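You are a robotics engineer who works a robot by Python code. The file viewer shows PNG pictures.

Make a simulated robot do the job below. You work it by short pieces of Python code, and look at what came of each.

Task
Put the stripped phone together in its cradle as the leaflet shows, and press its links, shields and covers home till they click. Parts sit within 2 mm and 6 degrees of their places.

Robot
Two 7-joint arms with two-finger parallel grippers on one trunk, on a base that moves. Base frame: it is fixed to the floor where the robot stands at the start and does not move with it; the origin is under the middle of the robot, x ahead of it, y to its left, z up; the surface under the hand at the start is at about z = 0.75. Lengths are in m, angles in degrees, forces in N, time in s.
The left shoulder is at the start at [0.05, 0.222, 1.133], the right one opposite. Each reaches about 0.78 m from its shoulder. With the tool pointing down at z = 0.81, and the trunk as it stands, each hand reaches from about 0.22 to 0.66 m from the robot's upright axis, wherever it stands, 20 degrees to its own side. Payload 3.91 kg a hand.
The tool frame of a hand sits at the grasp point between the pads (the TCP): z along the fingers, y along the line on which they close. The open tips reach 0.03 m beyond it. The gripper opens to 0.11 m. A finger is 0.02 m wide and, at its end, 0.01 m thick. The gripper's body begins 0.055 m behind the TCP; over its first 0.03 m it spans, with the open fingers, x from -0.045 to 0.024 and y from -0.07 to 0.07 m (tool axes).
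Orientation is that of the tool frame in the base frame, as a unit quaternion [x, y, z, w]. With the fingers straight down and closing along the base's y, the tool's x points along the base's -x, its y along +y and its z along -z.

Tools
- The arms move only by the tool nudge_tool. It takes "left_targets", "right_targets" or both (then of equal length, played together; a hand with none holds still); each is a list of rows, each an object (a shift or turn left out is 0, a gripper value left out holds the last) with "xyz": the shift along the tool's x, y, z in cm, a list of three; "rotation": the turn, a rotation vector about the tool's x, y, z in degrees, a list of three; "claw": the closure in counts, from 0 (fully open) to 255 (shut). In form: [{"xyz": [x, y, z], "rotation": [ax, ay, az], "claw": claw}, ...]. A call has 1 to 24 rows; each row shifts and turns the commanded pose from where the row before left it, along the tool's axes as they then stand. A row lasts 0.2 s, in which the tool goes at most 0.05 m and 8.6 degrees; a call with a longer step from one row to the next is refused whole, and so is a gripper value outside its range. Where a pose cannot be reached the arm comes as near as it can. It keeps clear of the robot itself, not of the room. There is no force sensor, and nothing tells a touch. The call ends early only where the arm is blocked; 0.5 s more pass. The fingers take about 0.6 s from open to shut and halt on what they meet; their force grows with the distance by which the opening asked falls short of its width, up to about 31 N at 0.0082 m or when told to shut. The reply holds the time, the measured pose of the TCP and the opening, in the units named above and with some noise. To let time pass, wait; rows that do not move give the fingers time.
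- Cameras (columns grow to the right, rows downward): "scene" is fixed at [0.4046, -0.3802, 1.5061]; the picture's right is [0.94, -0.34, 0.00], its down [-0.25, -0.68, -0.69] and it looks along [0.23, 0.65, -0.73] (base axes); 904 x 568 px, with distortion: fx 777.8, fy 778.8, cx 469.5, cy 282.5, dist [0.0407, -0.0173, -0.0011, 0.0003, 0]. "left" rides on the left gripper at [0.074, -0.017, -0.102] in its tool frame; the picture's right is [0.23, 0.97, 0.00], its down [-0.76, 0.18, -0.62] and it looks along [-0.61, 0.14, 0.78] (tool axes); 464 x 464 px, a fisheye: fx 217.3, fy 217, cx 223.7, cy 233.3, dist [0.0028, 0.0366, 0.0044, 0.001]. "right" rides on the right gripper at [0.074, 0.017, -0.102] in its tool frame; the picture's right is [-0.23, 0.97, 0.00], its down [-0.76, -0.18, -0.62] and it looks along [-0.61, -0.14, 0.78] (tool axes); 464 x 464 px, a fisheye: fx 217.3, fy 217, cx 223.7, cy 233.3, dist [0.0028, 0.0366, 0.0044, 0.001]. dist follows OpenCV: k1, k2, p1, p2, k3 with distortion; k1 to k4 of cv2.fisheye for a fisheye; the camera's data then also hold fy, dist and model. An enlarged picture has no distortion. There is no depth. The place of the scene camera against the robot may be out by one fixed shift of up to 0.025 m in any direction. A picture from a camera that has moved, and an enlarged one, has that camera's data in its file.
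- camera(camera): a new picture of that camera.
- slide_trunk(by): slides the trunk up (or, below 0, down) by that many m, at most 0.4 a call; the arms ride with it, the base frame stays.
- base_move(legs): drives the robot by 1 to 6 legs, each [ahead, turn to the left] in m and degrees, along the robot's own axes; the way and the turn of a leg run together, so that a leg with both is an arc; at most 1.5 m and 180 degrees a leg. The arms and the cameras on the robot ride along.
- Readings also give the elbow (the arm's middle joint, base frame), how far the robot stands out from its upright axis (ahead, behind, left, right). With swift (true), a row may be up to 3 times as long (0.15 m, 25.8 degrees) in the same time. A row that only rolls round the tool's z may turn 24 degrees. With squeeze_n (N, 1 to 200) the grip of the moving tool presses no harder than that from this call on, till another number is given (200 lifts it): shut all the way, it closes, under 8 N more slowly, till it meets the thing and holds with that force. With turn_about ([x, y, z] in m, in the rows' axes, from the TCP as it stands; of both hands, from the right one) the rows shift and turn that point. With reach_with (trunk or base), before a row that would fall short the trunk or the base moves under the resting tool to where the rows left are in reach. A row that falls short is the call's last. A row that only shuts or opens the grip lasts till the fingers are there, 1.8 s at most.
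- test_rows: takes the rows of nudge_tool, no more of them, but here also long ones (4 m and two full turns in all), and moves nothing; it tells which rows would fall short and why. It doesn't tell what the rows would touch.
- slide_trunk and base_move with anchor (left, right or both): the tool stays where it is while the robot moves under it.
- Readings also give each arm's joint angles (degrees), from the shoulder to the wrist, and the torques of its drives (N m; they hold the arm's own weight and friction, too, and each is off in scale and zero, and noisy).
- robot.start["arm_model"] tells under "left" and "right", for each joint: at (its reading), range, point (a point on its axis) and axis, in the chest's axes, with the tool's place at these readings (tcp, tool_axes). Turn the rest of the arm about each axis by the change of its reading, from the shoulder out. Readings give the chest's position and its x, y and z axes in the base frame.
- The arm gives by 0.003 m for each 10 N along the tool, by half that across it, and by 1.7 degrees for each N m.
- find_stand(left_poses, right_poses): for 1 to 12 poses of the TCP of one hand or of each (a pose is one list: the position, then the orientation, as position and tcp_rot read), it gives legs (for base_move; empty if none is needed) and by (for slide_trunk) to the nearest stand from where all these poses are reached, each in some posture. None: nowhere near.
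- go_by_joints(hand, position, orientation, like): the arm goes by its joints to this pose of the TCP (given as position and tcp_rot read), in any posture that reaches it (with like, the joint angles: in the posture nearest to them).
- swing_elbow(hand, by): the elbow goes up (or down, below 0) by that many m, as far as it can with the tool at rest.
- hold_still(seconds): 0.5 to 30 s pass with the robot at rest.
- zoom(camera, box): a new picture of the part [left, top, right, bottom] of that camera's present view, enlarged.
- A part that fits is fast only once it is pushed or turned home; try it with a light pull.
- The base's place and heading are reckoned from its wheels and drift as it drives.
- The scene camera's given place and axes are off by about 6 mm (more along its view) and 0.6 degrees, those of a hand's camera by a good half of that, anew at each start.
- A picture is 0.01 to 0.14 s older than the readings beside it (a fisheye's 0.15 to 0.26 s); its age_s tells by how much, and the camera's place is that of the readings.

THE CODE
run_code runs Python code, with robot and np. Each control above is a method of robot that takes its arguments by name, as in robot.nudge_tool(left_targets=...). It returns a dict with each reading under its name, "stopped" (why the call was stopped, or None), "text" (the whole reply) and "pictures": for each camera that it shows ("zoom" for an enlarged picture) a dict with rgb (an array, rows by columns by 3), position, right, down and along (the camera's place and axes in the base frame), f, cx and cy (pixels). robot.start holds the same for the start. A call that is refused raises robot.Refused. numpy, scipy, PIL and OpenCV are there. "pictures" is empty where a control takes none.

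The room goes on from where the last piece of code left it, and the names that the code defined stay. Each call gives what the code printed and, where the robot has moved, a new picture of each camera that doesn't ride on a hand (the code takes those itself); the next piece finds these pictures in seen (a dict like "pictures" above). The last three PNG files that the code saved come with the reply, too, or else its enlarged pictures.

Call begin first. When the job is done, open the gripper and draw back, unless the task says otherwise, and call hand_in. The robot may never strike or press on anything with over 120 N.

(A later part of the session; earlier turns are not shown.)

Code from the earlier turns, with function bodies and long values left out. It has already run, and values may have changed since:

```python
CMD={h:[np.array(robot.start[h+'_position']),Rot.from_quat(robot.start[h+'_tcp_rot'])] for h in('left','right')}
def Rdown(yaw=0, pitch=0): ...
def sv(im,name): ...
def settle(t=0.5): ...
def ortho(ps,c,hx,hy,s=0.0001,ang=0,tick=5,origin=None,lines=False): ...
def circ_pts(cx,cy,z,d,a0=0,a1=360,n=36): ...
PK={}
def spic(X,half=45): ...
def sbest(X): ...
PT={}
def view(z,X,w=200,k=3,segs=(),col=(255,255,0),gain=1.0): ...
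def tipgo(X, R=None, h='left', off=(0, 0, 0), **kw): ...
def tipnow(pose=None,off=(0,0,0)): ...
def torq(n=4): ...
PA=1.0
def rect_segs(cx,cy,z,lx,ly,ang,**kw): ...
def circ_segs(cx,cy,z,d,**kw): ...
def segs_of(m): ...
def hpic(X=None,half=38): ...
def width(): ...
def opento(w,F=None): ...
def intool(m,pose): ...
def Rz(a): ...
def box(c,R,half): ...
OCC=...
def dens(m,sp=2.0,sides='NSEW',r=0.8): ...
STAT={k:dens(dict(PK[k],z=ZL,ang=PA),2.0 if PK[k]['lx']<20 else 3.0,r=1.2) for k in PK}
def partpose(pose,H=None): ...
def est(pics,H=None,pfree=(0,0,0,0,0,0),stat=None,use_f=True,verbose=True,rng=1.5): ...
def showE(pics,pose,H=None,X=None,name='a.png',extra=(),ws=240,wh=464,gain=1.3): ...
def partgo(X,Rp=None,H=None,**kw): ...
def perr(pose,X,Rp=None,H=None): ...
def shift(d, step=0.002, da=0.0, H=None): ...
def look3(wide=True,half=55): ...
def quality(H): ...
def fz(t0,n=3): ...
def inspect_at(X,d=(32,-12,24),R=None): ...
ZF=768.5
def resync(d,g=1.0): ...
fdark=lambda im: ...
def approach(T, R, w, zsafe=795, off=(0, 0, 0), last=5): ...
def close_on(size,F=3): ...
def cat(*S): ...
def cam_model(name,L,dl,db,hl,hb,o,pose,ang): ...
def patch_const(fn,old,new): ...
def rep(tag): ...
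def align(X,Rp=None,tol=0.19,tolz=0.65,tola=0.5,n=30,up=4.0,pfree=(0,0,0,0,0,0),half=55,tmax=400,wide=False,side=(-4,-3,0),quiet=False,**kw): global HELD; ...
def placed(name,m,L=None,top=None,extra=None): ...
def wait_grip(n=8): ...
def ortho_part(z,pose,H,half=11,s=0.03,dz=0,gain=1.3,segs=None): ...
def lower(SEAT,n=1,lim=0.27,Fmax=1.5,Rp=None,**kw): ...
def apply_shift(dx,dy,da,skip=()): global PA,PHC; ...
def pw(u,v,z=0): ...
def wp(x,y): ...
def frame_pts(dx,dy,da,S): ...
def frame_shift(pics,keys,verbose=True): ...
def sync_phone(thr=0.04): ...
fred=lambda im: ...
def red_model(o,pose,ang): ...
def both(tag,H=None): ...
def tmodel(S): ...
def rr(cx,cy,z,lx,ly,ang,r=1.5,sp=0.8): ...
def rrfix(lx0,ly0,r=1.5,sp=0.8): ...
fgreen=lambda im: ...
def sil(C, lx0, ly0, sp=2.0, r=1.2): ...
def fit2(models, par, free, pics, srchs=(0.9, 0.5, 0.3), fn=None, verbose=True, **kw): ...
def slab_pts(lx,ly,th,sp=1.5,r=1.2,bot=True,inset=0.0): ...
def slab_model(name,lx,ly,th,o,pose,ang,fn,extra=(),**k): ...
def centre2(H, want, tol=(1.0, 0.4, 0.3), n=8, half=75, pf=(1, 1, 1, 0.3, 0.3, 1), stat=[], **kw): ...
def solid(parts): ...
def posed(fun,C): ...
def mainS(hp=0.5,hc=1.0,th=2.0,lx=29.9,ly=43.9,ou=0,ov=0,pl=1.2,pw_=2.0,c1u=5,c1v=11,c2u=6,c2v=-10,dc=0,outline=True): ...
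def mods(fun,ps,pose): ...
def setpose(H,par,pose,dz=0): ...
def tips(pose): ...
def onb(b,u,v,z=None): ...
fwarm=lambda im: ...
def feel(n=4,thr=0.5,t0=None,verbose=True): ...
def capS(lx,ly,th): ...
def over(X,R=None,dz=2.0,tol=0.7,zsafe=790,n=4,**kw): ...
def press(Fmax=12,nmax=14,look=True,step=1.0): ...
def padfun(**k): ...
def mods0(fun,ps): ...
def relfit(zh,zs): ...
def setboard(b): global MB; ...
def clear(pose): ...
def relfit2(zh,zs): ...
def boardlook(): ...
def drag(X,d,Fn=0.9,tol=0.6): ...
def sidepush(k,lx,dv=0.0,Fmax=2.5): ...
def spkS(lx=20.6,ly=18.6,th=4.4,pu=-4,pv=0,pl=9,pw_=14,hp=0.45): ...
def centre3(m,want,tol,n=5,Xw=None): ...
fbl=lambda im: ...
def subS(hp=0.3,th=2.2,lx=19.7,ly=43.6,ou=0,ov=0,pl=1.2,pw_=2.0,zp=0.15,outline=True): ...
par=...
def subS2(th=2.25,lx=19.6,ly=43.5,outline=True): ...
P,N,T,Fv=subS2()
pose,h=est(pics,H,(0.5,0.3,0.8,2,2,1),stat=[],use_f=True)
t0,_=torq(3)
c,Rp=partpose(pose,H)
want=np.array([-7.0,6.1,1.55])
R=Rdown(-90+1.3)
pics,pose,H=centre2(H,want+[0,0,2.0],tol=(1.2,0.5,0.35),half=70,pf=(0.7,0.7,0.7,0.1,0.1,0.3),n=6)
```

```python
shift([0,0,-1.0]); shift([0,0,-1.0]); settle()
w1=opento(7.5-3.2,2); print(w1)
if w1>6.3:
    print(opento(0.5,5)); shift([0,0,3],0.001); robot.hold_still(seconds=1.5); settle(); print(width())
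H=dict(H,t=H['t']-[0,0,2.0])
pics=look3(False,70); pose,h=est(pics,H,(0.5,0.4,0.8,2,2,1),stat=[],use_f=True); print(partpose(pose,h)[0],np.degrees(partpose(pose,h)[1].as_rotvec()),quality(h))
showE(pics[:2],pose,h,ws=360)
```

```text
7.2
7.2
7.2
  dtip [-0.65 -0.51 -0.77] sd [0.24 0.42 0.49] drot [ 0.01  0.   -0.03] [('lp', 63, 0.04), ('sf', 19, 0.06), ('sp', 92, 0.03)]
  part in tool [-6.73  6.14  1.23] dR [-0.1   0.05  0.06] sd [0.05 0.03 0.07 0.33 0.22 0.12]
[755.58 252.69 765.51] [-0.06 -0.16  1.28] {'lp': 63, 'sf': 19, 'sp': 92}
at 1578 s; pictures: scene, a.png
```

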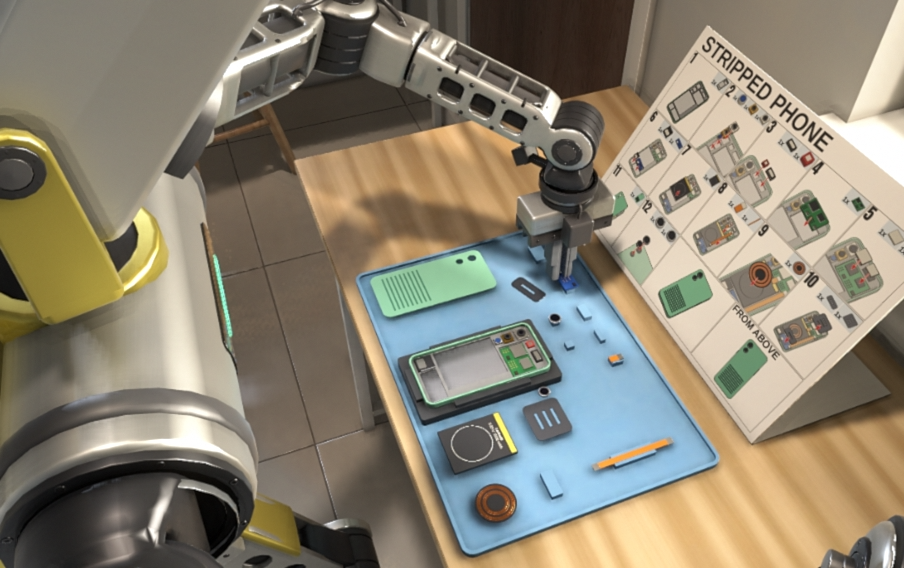

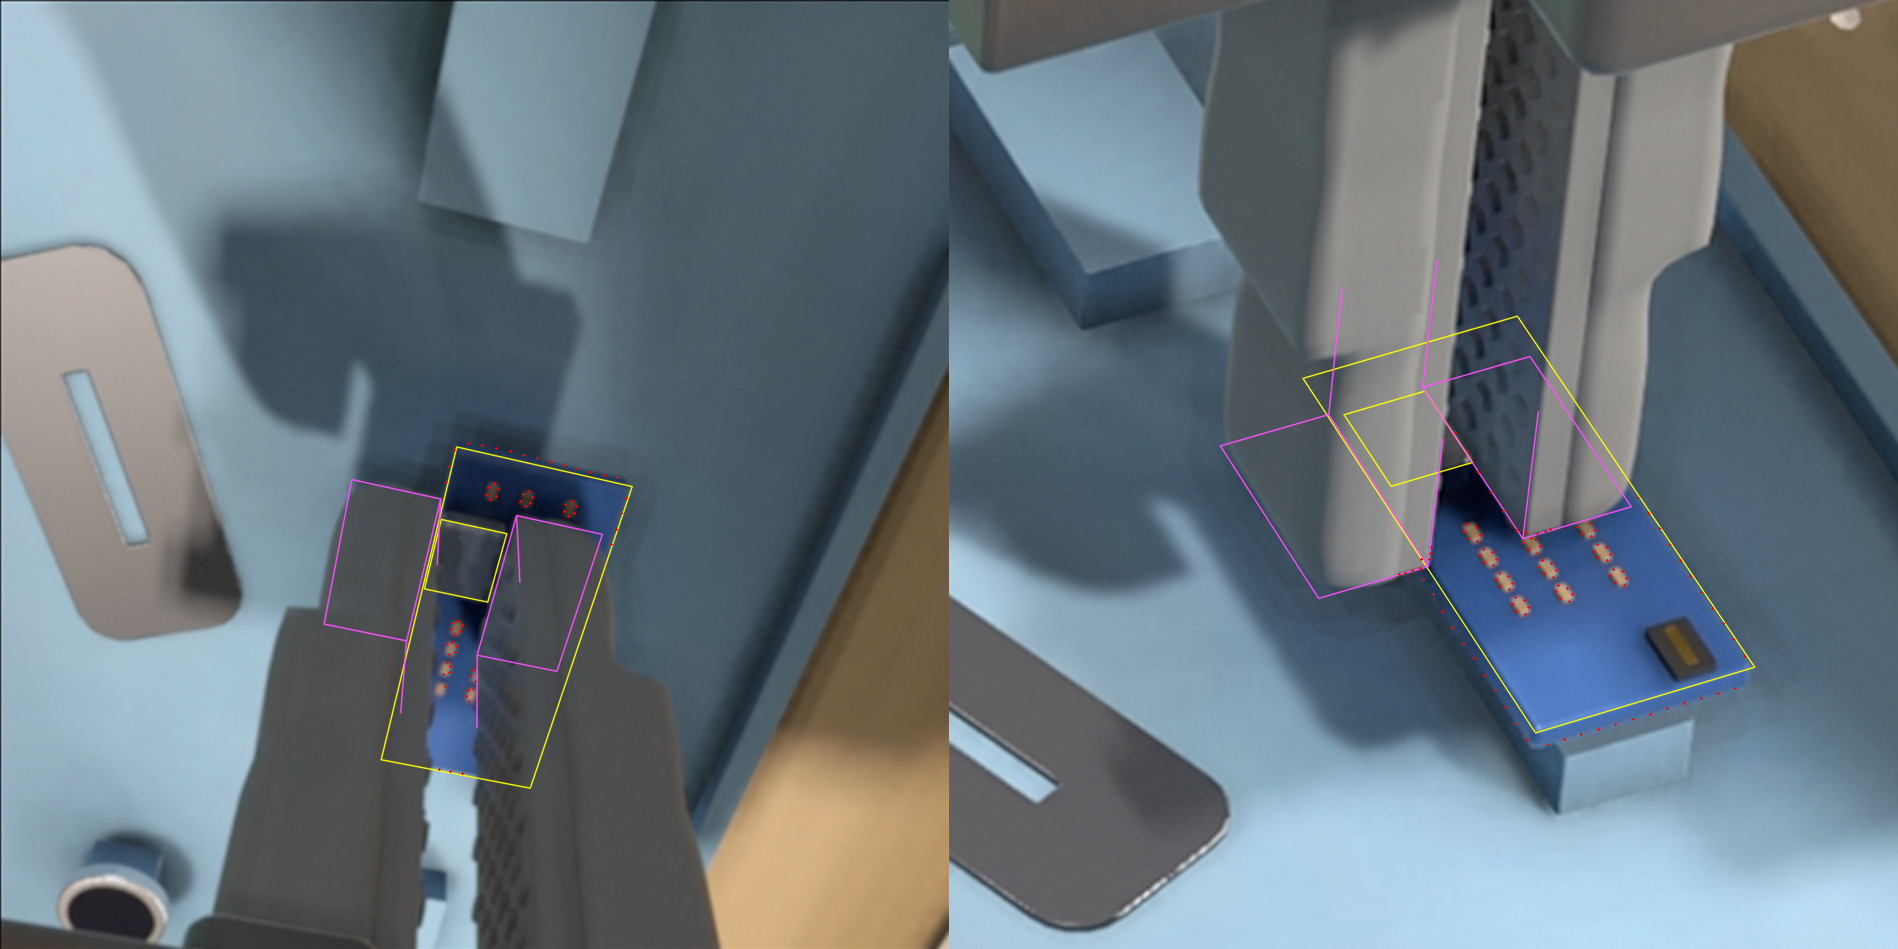

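```python
HELD=h
tipgo(np.r_[tipnow()[:2],792],step=0.005)
sync_phone()
m=PK['sub']; SEAT=np.array([m['cx'],m['cy'],ZF+2.2]); print(wp(m['cx'],m['cy']))
partgo(SEAT+[0,0,20],step=0.01); partgo(SEAT+[0,0,7.5],step=0.003); settle(); print(width())
pics=look3(True,70); pose,h=est(pics,HELD,(0.3,0.3,0.3,1,1,0.5),use_f=True); print(perr(pose,SEAT,None,h),tipnow(pose),quality(h))
showE(pics[:2],pose,h,ws=400,extra=[m])
```

```text
{'dx': 0.02, 'dy': -0.0, 'da': 0.01} n 247 med 0.005
[-61.07  -9.89]
7.2
  dtip [-0.39 -0.33  0.24] sd [0.02 0.02 0.07] drot [-0.03 -0.09  0.05] [('ls', 147, 0.06), ('lp', 65, 0.04), ('sf', 21, 0.05), ('sp', 83, 0.05), ('ls', 248, 0.09), ('lp', 57, 0.07)]
  part in tool [-6.8   6.18  1.26] dR [-0.27 -0.35 -0.18] sd [0.04 0.02 0.06 0.37 0.17 0.09]
(array([-0.38, -0.38,  7.75]), array([-0.35, -0.33,  0.25])) [529.91 146.52 779.73] {'ls': 248, 'lp': 65, 'sf': 21, 'sp': 83}
at 1587 s; pictures: scene, a.png
```

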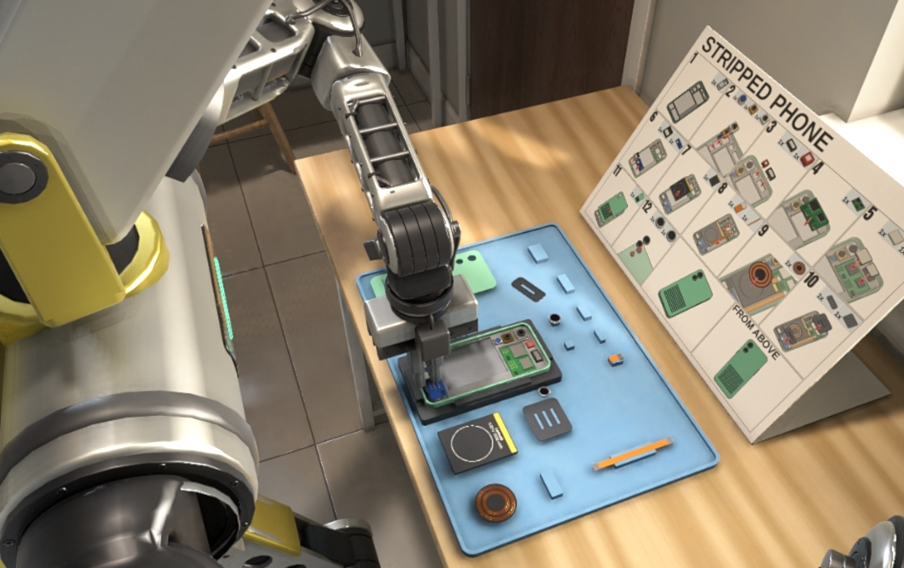

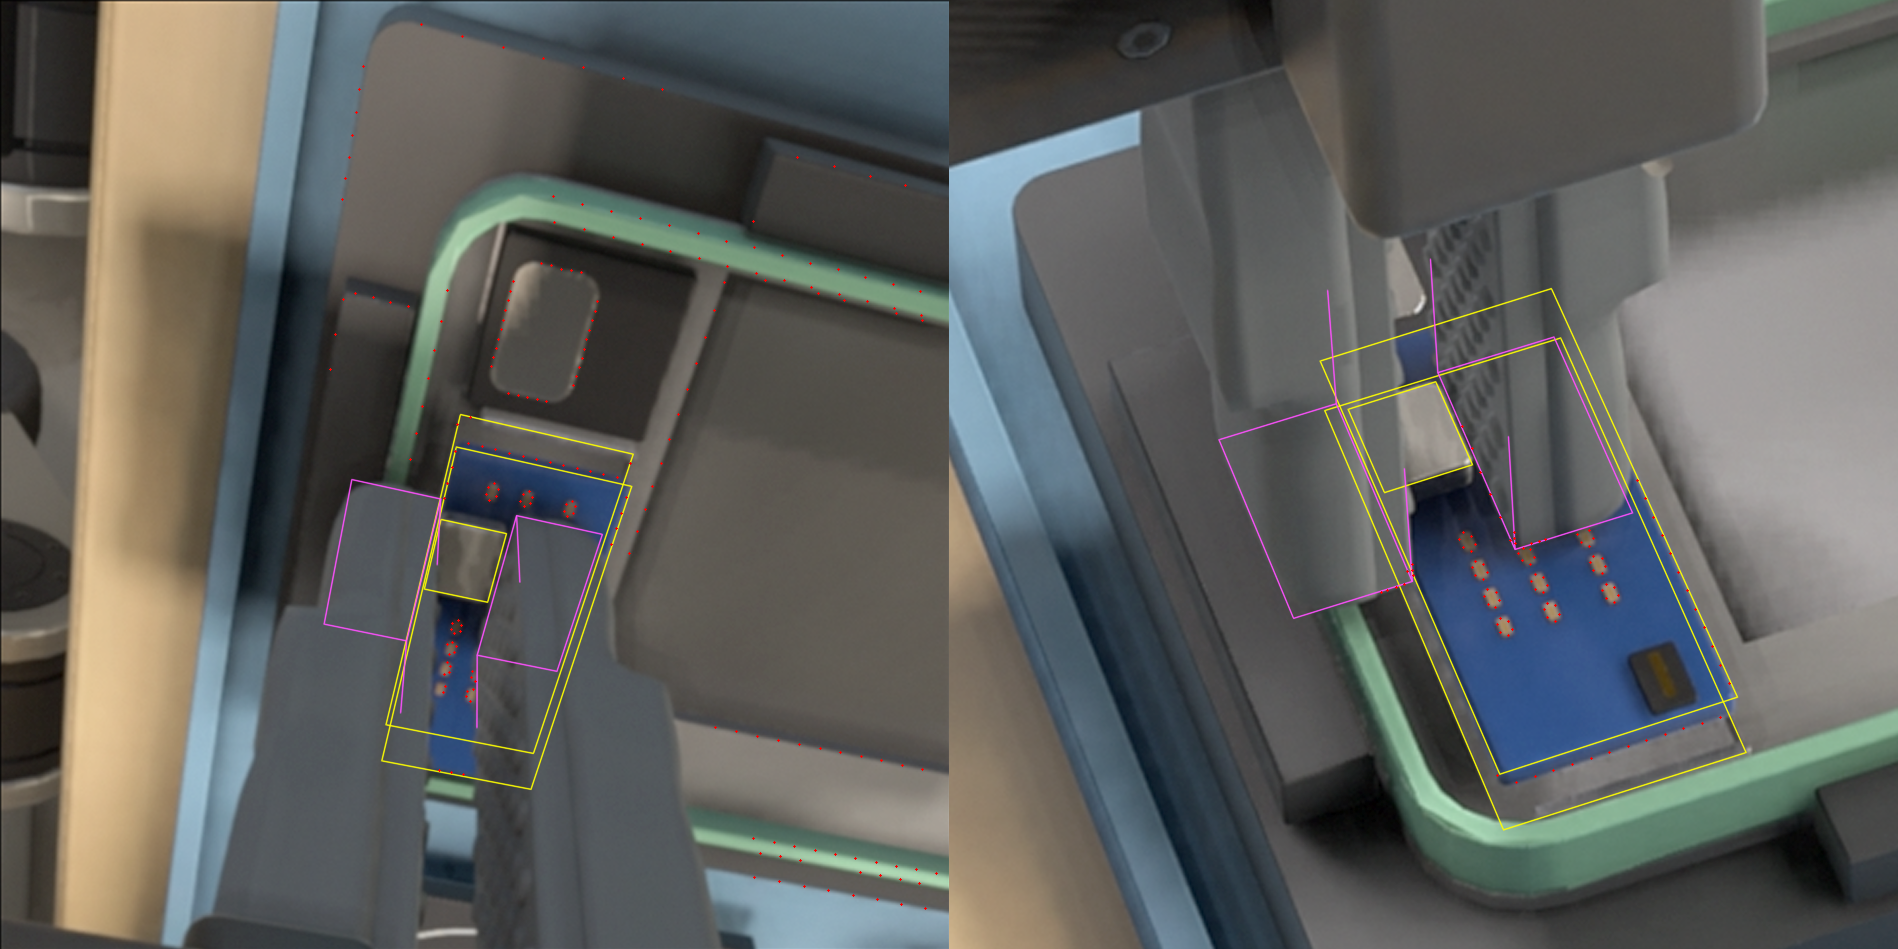

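```python
HELD=h; resync(tipnow(pose)-tipnow(),0.6)
pics,pose,ok=align(SEAT+[0,0,6.3],tol=0.12,tola=0.2,tolz=0.55,n=40,up=2.5,half=70,rng=1.2,tmax=600)
print(tips(pose))
while ok and tips(pose).min()>776.6:
    ok,F,pics,pose=lower(SEAT,1,lim=0.2,rng=1.0); print(tips(pose))
    if F[2]>0.6: break
showE(pics[:2],pose,HELD,ws=400,extra=[m])
```

```text
dtip [-0.09 -0.07  0.18] sd [0.02 0.02 0.04] drot [ 0.02 -0.12  0.08] [('ls', 153, 0.06), ('lp', 65, 0.04), ('sp', 83, 0.05), ('ls', 251, 0.09), ('lp', 57, 0.05)]
0: -0.32 -0.31 1.53 a0.3 | 1: -0.23 -0.03 -0.63 a-0.2 | 2: -0.13 0.15 0.33 a-0.2 | 3: 0.00 0.11 0.41 a-0.2 OK dt [0.07 0.05 0.13] tilt [-0.27 -0.27] 36
[778.69 778.64]
err [0.09 0.05 5.72] [-0.33 -0.32 -0.19]
F [ 0.   0.2 -0.3]
[777.69 777.66]
err [0.03 0.09 4.77] [-0.32 -0.31 -0.24]
F [-0.   0.1  0.2]
[776.75 776.71]
err [0.1  0.16 3.96] [-0.32 -0.31 -0.26]
F [0.4 0.3 0.3]
[775.94 775.9 ]
at 1605 s; pictures: scene, a.png
```

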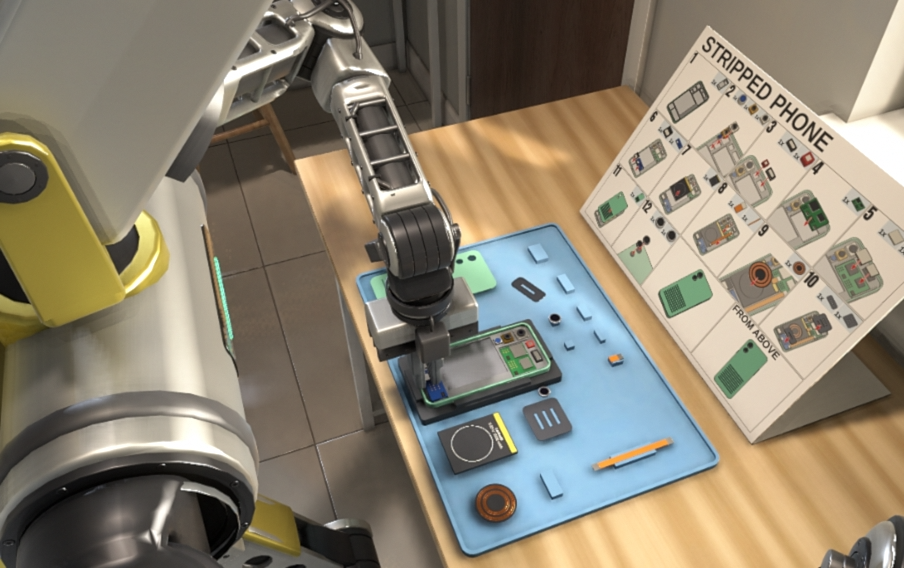

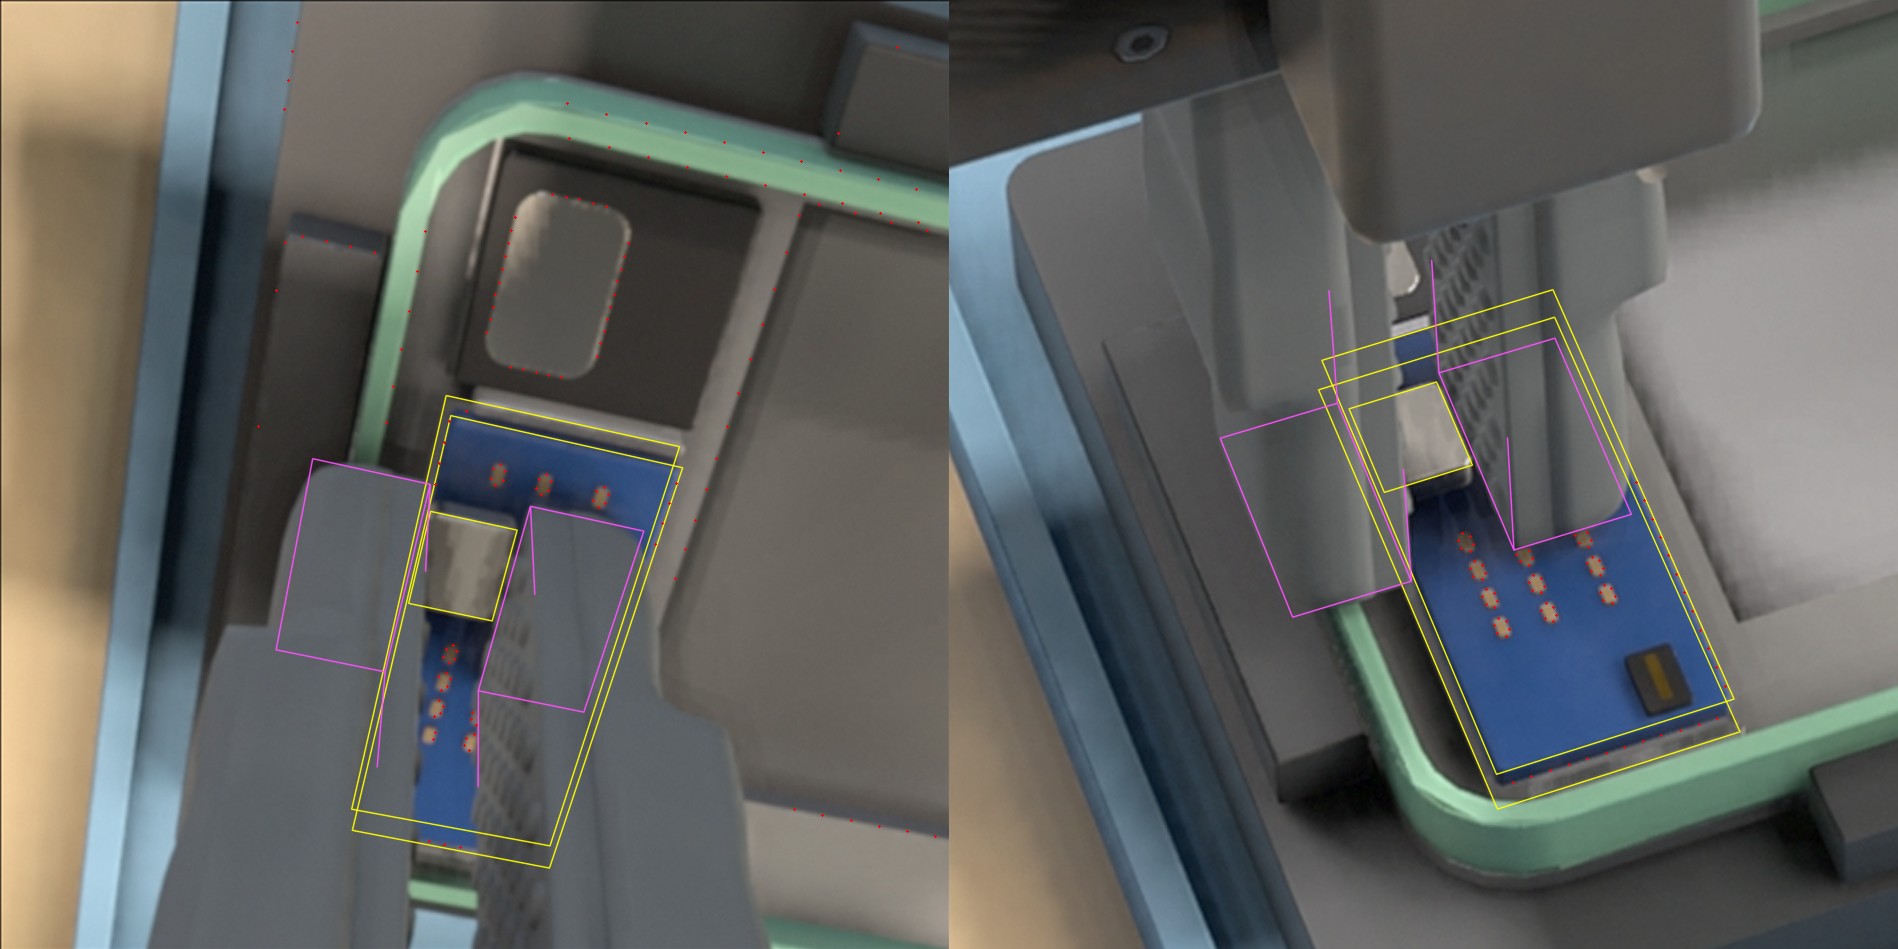

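```python
print(opento(11,3)); shift([0,0,2.0]); tipgo(np.r_[tipnow()[:2],797],step=0.005); opento(0,10)
def sublook():
    Xb=np.array([PK['sub']['cx'],PK['sub']['cy'],771.0]); zh,zs,zw=inspect_at(Xb,d=(40,-20,28)); zh=hpic(Xb/1000,55); zh['pose']=zw['pose']
    f=lambda **k:subS2(outline=False)
    r=fit2(mods0(f,[zh,zs]),dict(cx=Xb[0],cy=Xb[1],z=770.7,ang=PA,sx=0,sy=0),['cx','cy','z','ang','sx','sy'],[zh,zs],fn=fbl,tl=0.2)
    mm=dict(r,lx=20,ly=44)
    sv(np.hstack([view(zh,Xb/1000,400,2.3,segs_of(mm),gain=1.3),view(zs,Xb/1000,320,2.875,segs_of(mm),gain=1.3)[:919]]),'a.png'); return mm,(zh,zs)
SB,subpics=sublook()
```

```text
11.1
  dtip [ 0.95  0.14 -0.27] sd [0.05 0.04 0.09] drot [ 0.06 -0.17  0.03] [('ls', 131, 0.05), ('ls', 229, 0.08)]
{'cx': 536.65, 'cy': 140.35, 'z': 770.68, 'ang': 1.27, 'sx': -0.04, 'sy': -0.15} n [90, 90] med 0.04
at 1613 s; pictures: scene, a.png
```

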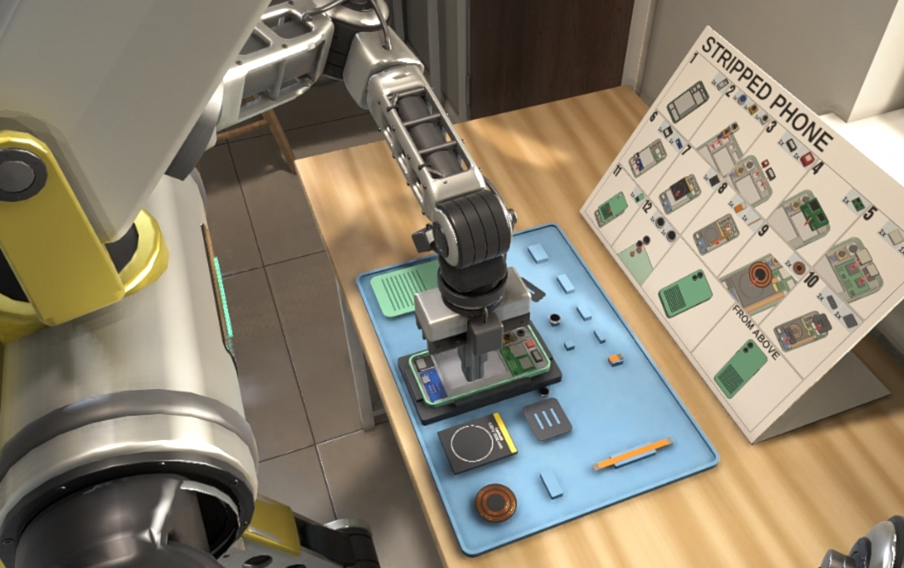

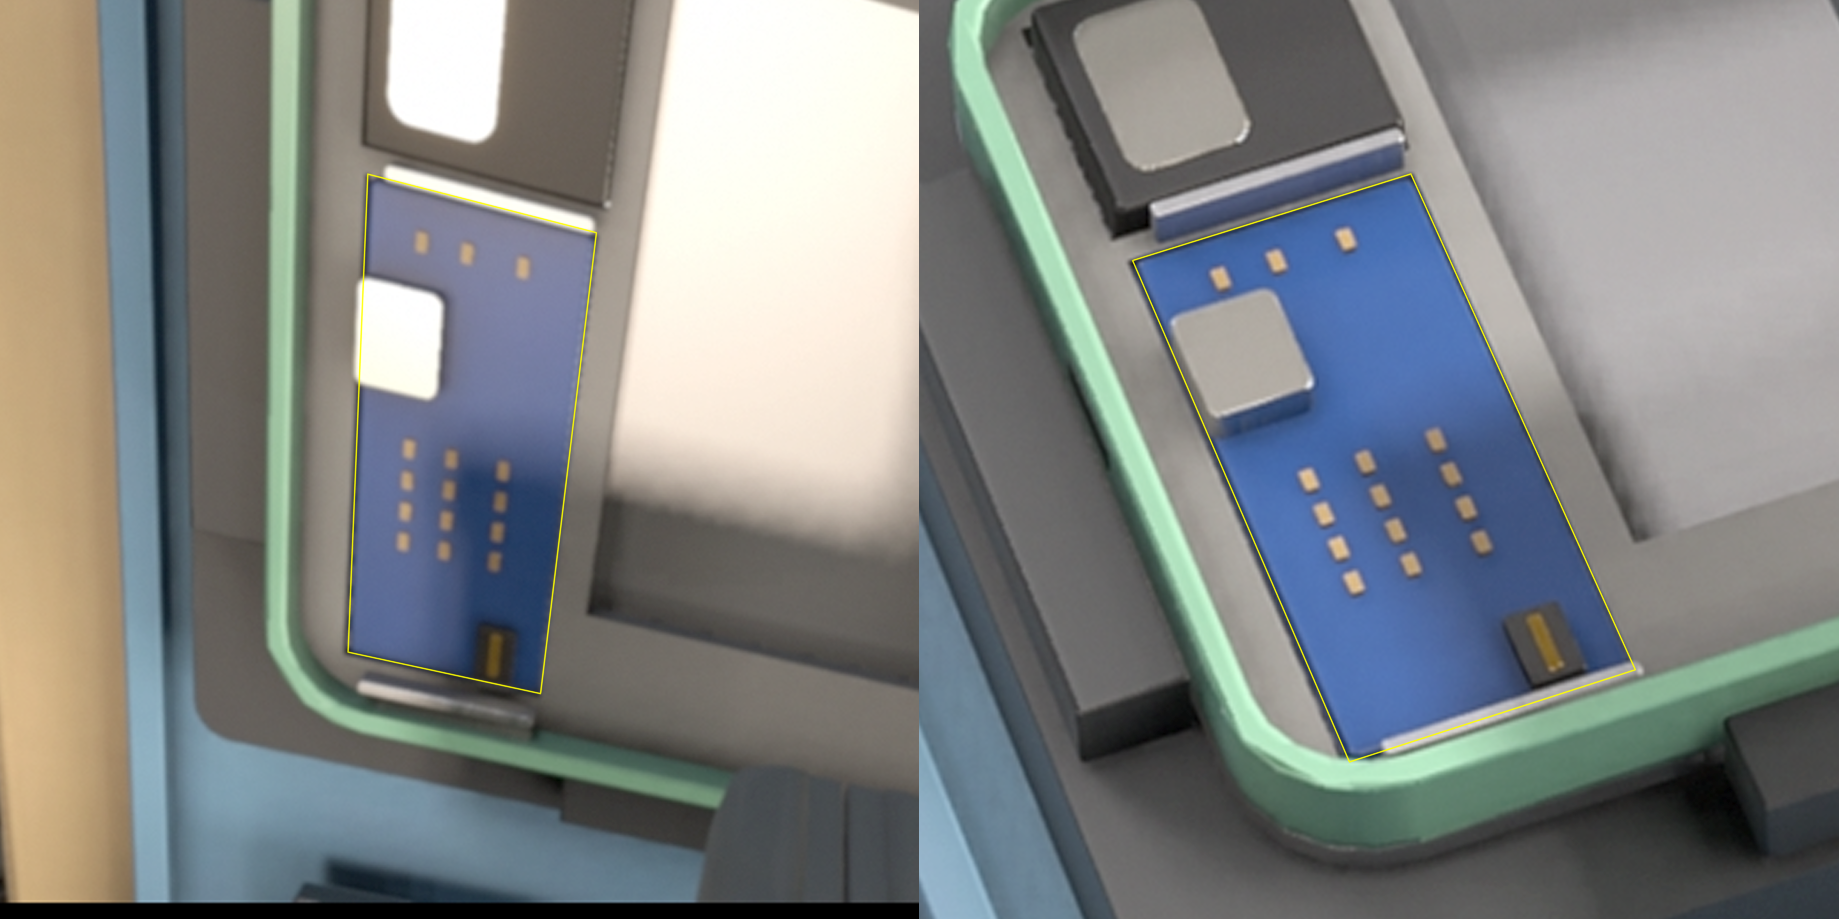

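```python
PK['SB']=dict(SB,z=770.7); STAT.pop('sub')
OCC['port']=box(np.array([SB['cx'],SB['cy'],772.05])+Rz(SB['ang']).apply([-6.15,10,0]),Rz(PA),[3.8,4.5,1.35])
B0=np.array([558,56,765.4])
tipgo(np.r_[tipnow()[:2],805]); tipgo([565,-2,805],Rdown(-89)); settle()
zh=hpic(B0/1000,90); zw=hpic(np.array([590,130,765])/1000,130); pose,_=est([zh,zw],None); zs=sbest(B0/1000)
sv(np.hstack([ortho(zh,B0/1000,0.045,0.038,0.00008),ortho(zs,B0/1000,0.045,0.038,0.00008)]),'a.png')
```

```text
dtip [ 0.81  0.73 -0.16] sd [0.07 0.04 0.1 ] drot [-0.11 -0.19  0.04] [('ls', 122, 0.04), ('ls', 290, 0.08)]
at 1616 s; pictures: scene, a.png
```

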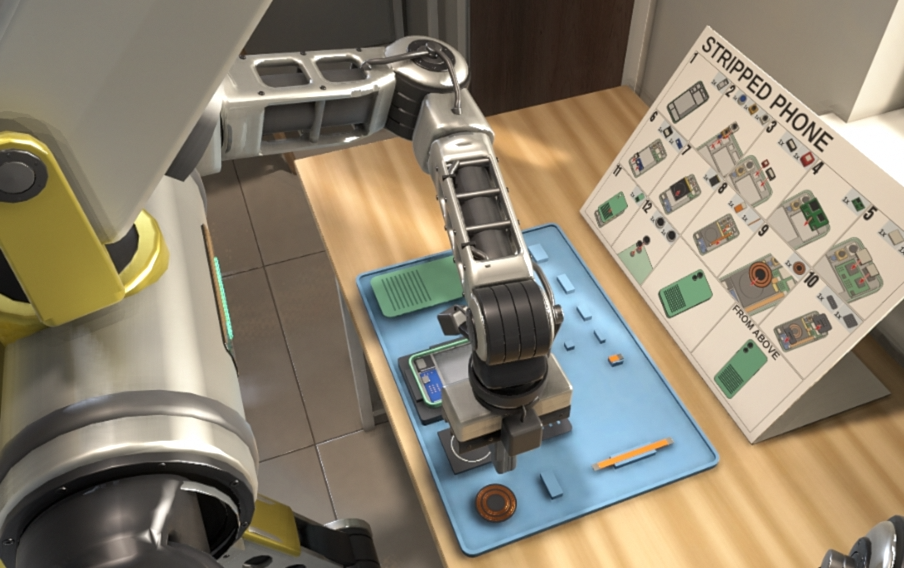

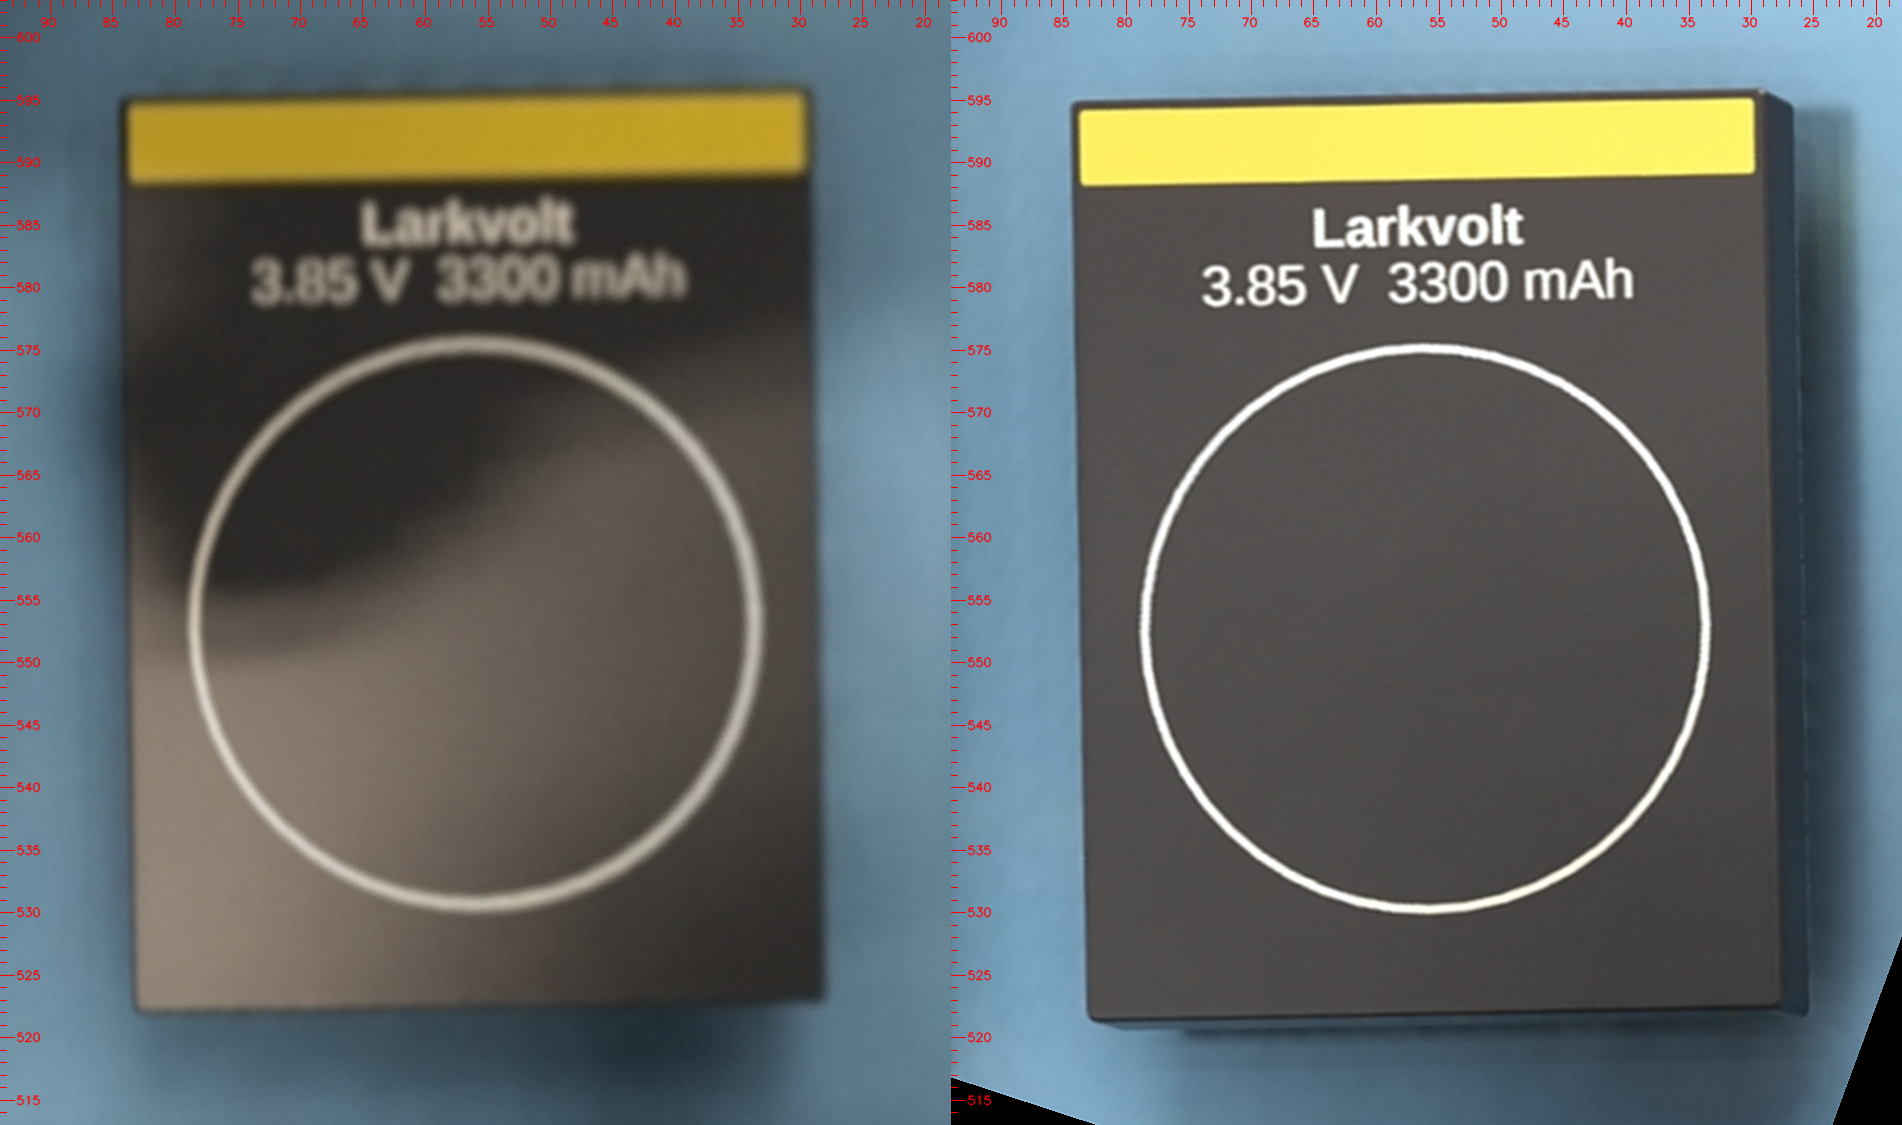

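```python
fR=lambda im:im[...,0]
def batS(su=33,sv_=0,sl=6,sw=54,cu=-6,cv=0,d=44.8,lw=0.8,zs_=0.0):
    P,N,T=dens(dict(cx=su,cy=sv_,z=zs_,lx=sl,ly=sw,ang=0),1.2,r=0.8); o=[(P,-N,T,0*N)]
    P,N,T=circ_pts(cu,cv,0,d+lw,n=60); o.append((P,-N,T,0*N)); P,N,T=circ_pts(cu,cv,0,d-lw,n=60); o.append((P,N,T,0*N))
    return cat(*o)
def batO(lx=73.7,ly=55.7,th=4.4): return solid([(0,0,-th,0,lx,ly,1,(24,20),1.5)])
q=fit2(mods0(batO,[zs]),dict(cx=558.5,cy=56.05,z=765.4,ang=0.9,sx=0,sy=0,lx=73.7,ly=55.7,th=4.4),['cx','cy','ang','lx','ly'],[zs],fn=lambda im:im[...,2],thr=4)
pb=dict(cx=q['cx'],cy=q['cy'],z=765.4,ang=q['ang'],sx=0,sy=0,su=33,sv_=0,sl=6,sw=54,cu=-6,cv=0,d=44.8,lw=0.8,zs_=0.0)
pb=fit2(mods0(batS,[zs]),pb,['su','sv_','sl','sw','cu','cv','d','lw'],[zs],fn=fR,srchs=(0.6,0.3,0.25))
q=fit2(mods0(batO,[zh]),dict(q,cx=q['cx']+0.4),['cx','cy','ang','lx','ly'],[zh],fn=lambda im:im[...,2]-im[...,0]*0.8,thr=4)
pb2=fit2(mods0(batS,[zh]),dict(pb,cx=q['cx'],cy=q['cy'],ang=q['ang']),['su','sv_','sl','sw','cu','cv','d','lw'],[zh],fn=fR,srchs=(0.6,0.3,0.25))
pb3=fit2(mods0(batS,[zh,zs]),pb,['cx','cy','z','ang'],[zh,zs],fn=fR,srchs=(0.6,0.3,0.25))
```

```text
{'cx': 558.95, 'cy': 56.18, 'ang': 1.04, 'lx': 72.91, 'ly': 55.31} n [87] med 0.013
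Traceback (most recent call last):
  File "code147", line 9, in <module>
    pb=fit2(mods0(batS,[zs]),pb,['su','sv_','sl','sw','cu','cv','d','lw'],[zs],fn=fR,srchs=(0.6,0.3,0.25))
  File "code98", line 26, in fit2
    s=least_squares(f,x0,loss='cauchy',f_scale=0.08); par.update(zip(free,s.x))
  File "code98", line 25, in f
    return np.concatenate([((mo(**pp)[0][I]-X)*n).sum(1)*1000 for mo,(I,X,n) in zip(models,E)]+[(x-x0)*0.02])
                             ~~^^^^^^
  File "code103", line 19, in f
    return P[f.ok],R.apply(N)[f.ok],R.apply(T)[f.ok]
           ~^^^^^^
IndexError: boolean index did not match indexed array along axis 0; size of axis is 212 but size of corresponding boolean axis is 216
at 1616 s; pictures: none, as the robot has not moved
```

```python
def batS(su=33,sv_=0,sl=6,sw=54,cu=-6,cv=0,d=44.8,lw=0.8,zs_=0.0):
    P,N,T=rrfix(6,54,0.8,1.2)(su,sv_,zs_,sl,sw,0); o=[(P,-N,T,0*N)]
    P,N,T=circ_pts(cu,cv,0,d+lw,n=60); o.append((P,-N,T,0*N)); P,N,T=circ_pts(cu,cv,0,d-lw,n=60); o.append((P,N,T,0*N))
    return cat(*o)
pb=dict(cx=558.6,cy=56.07,z=765.4,ang=1.0,sx=0,sy=0,su=33,sv_=0,sl=6,sw=54,cu=-6,cv=0,d=44.8,lw=0.8,zs_=0.0)
pb=fit2(mods0(batS,[zs]),pb,['cx','cy','ang','su','sl','sw','d','lw'],[zs],fn=fR,srchs=(0.6,0.3,0.25))
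pb2=fit2(mods0(batS,[zh]),dict(pb,cx=pb['cx']+0.4),['cx','cy','ang','su','sl','sw','d','lw'],[zh],fn=fR,srchs=(0.6,0.3,0.25))
g=PT['bat']=dict(cx=pb['cx'],cy=pb['cy'],z=765.4,lx=74,ly=56,ang=pb['ang']); G0=np.array([g['cx'],g['cy'],g['z']])
R=Rdown(-90+g['ang'])
approach(G0+[0,0,1.5],R,80,zsafe=795,off=(5.0,0,0))
P,N,T,Fv=batS(sl=6.05,sw=54.0,lw=0.9)
H=dict(name='bat',t=intool(g,CMD['left']),R=CMD['left'][1].inv()*Rz(g['ang']),pts=(P,N,T),fn=fR,segs=rect_segs(0,0,0,74,56,0)+circ_segs(-6,0,0,44.8),boxes=[([0,0,-2.2],[37,28,2.2])],h=4.5)
def lookB(half=100):
    X=tipnow()/1000; return [hpic(X+CMD['left'][1].apply([0.02,0,0]),half),spic(X,75)]
pics=lookB(); pose,h=est(pics,H,(1,1,1,0.2,0.2,0.5),use_f=False); print(partpose(pose,h)[0],tipnow(pose),quality(h))
showE(pics[:2],pose,h,ws=560)
```

```text
{'cx': 558.7, 'cy': 56.19, 'ang': 1.02, 'su': 32.95, 'sl': 6.04, 'sw': 53.96, 'd': 44.85, 'lw': 0.71} n [216] med 0.01
{'cx': 559.05, 'cy': 56.19, 'ang': 0.9, 'su': 32.85, 'sl': 6.3, 'sw': 54.06, 'd': 44.81, 'lw': 1.2} n [216] med 0.025
  dtip [0.92 0.61 0.15] sd [0.04 0.04 0.13] drot [-0.06 -0.01  0.08] [('ls', 106, 0.11), ('lp', 188, 0.07), ('sp', 91, 0.05)]
  part in tool [ 4.28 -0.85  1.77] dR [-0.02  0.04  0.02] sd [0.05 0.03 0.09 0.1  0.13 0.07]
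[558.8   56.04 765.29] [559.72  51.77 767.06] {'ls': 106, 'lp': 188, 'sp': 91}
at 1622 s; pictures: scene, a.png
```

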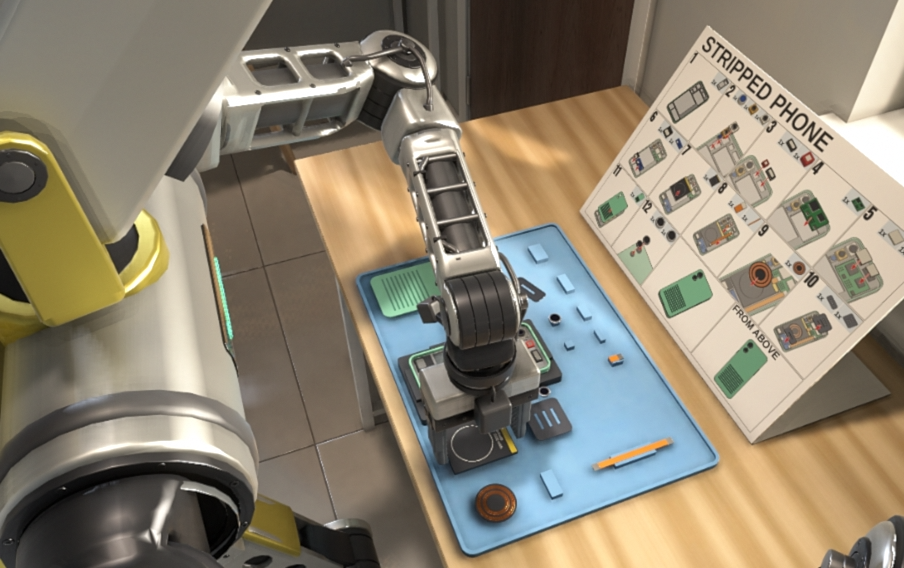

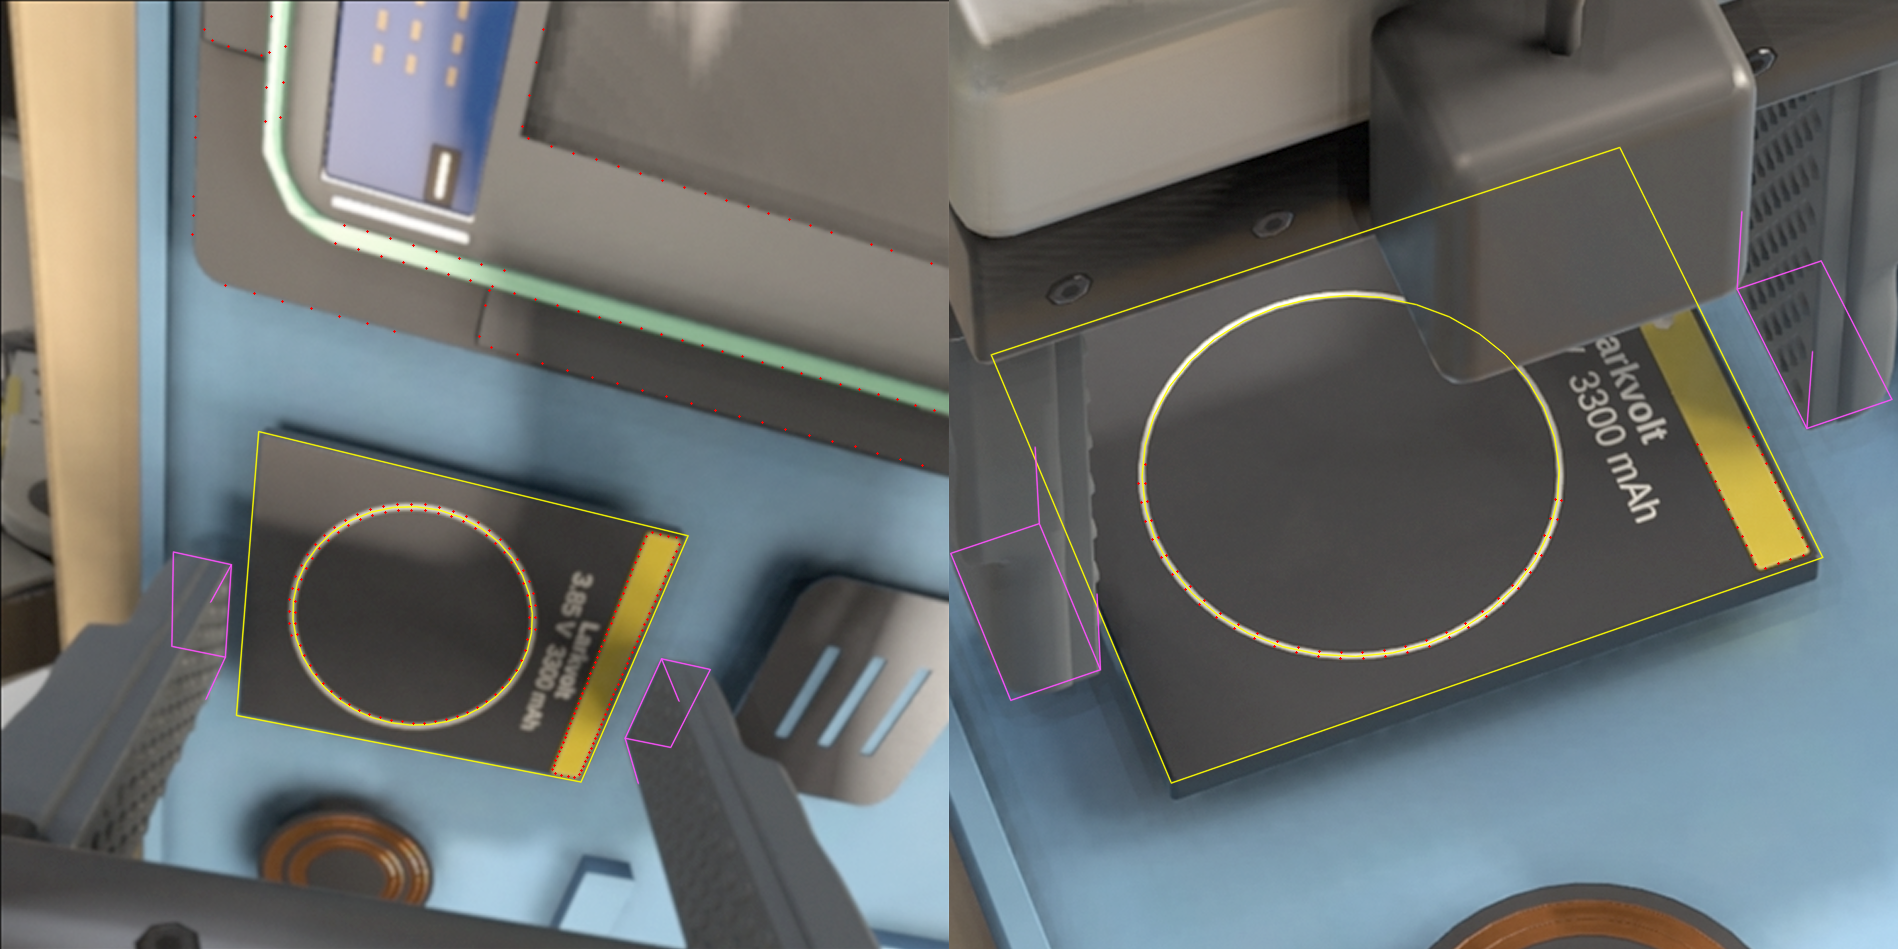

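```python
def centre4(H,want,tol,look,n=8,pf=(1,1,1,0.2,0.2,0.5),**kw):
    want=np.array(want,float)
    for i in range(n):
        pics=look(); pose,H=est(pics,H,pf,verbose=False,**{'use_f':False,**kw}); o=H['t'].copy(); c,Rp=partpose(pose,H)
        print(i,'in tool',o.round(2),'part',c.round(2),'rel',np.degrees(Rp.as_rotvec()).round(2),'tool',np.degrees((pose[1]*Rdown(0).inv()).as_rotvec()).round(2),quality(H))
        dt=tipnow(pose)-tipnow(); resync(dt,0.6); dt=dt*0.4
        if (np.abs(o-want)<tol).all() or i==n-1: break
        d=pose[1].apply(o-want)+dt
        if np.linalg.norm(d)<1.3: shift([0,0,2.5],0.003); shift(d+[0,0,-2.5],0.002)
        else: shift(d)
        settle(); H=dict(H,t=CMD['left'][1].inv().apply(c-tipnow()))
    return pics,pose,H
pics,pose,H=centre4(h,(5.3,0,-1.5),(0.7,0.5,0.35),lookB)
print(opento(74-3.2,3),opento(74-8,10)); assert width()>72
H=dict(H,t=np.array([H['t'][0],0,H['t'][2]]))
shift([0,0,4],0.001); robot.hold_still(seconds=1.5); settle(); print(width())
pics=lookB(); pose,h=est(pics,H,(0.5,0.4,0.8,1,1,0.5),use_f=False); print(partpose(pose,h)[0],np.degrees(partpose(pose,h)[1].as_rotvec()),quality(h))
showE(pics[:2],pose,h,ws=560)
```

```text
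0 in tool [ 4.29 -0.85  1.75] part [558.8   56.05 765.28] rel [ 0.01 -0.03  1.09] tool [ -0.02  -0.04 -88.91] {'ls': 102, 'lp': 188, 'sp': 89}
1 in tool [ 5.24 -0.53 -1.82] part [558.79  56.03 765.32] rel [ 0.01 -0.04  1.07] tool [ -0.03  -0.03 -88.92] {'ls': 100, 'lp': 186, 'sp': 78}
2 in tool [ 5.03  0.38 -1.31] part [558.89  56.12 765.09] rel [0.03 0.05 1.03] tool [ -0.04  -0.1  -88.96] {'ls': 97, 'lp': 190, 'sp': 79}
73.7 73.80000000000001
73.80000000000001
  dtip [-0.52 -0.34 -0.  ] sd [0.04 0.03 0.13] drot [-0.06 -0.07  0.14] [('ls', 99, 0.09), ('lp', 190, 0.07), ('sp', 78, 0.05)]
  part in tool [ 5.84 -0.23 -1.42] dR [ 0.43 -0.31  0.09] sd [0.04 0.03 0.09 0.11 0.17 0.07]
[557.85  56.45 769.21] [-0.24  0.45  1.05] {'ls': 99, 'lp': 190, 'sp': 78}
at 1633 s; pictures: scene, a.png
```

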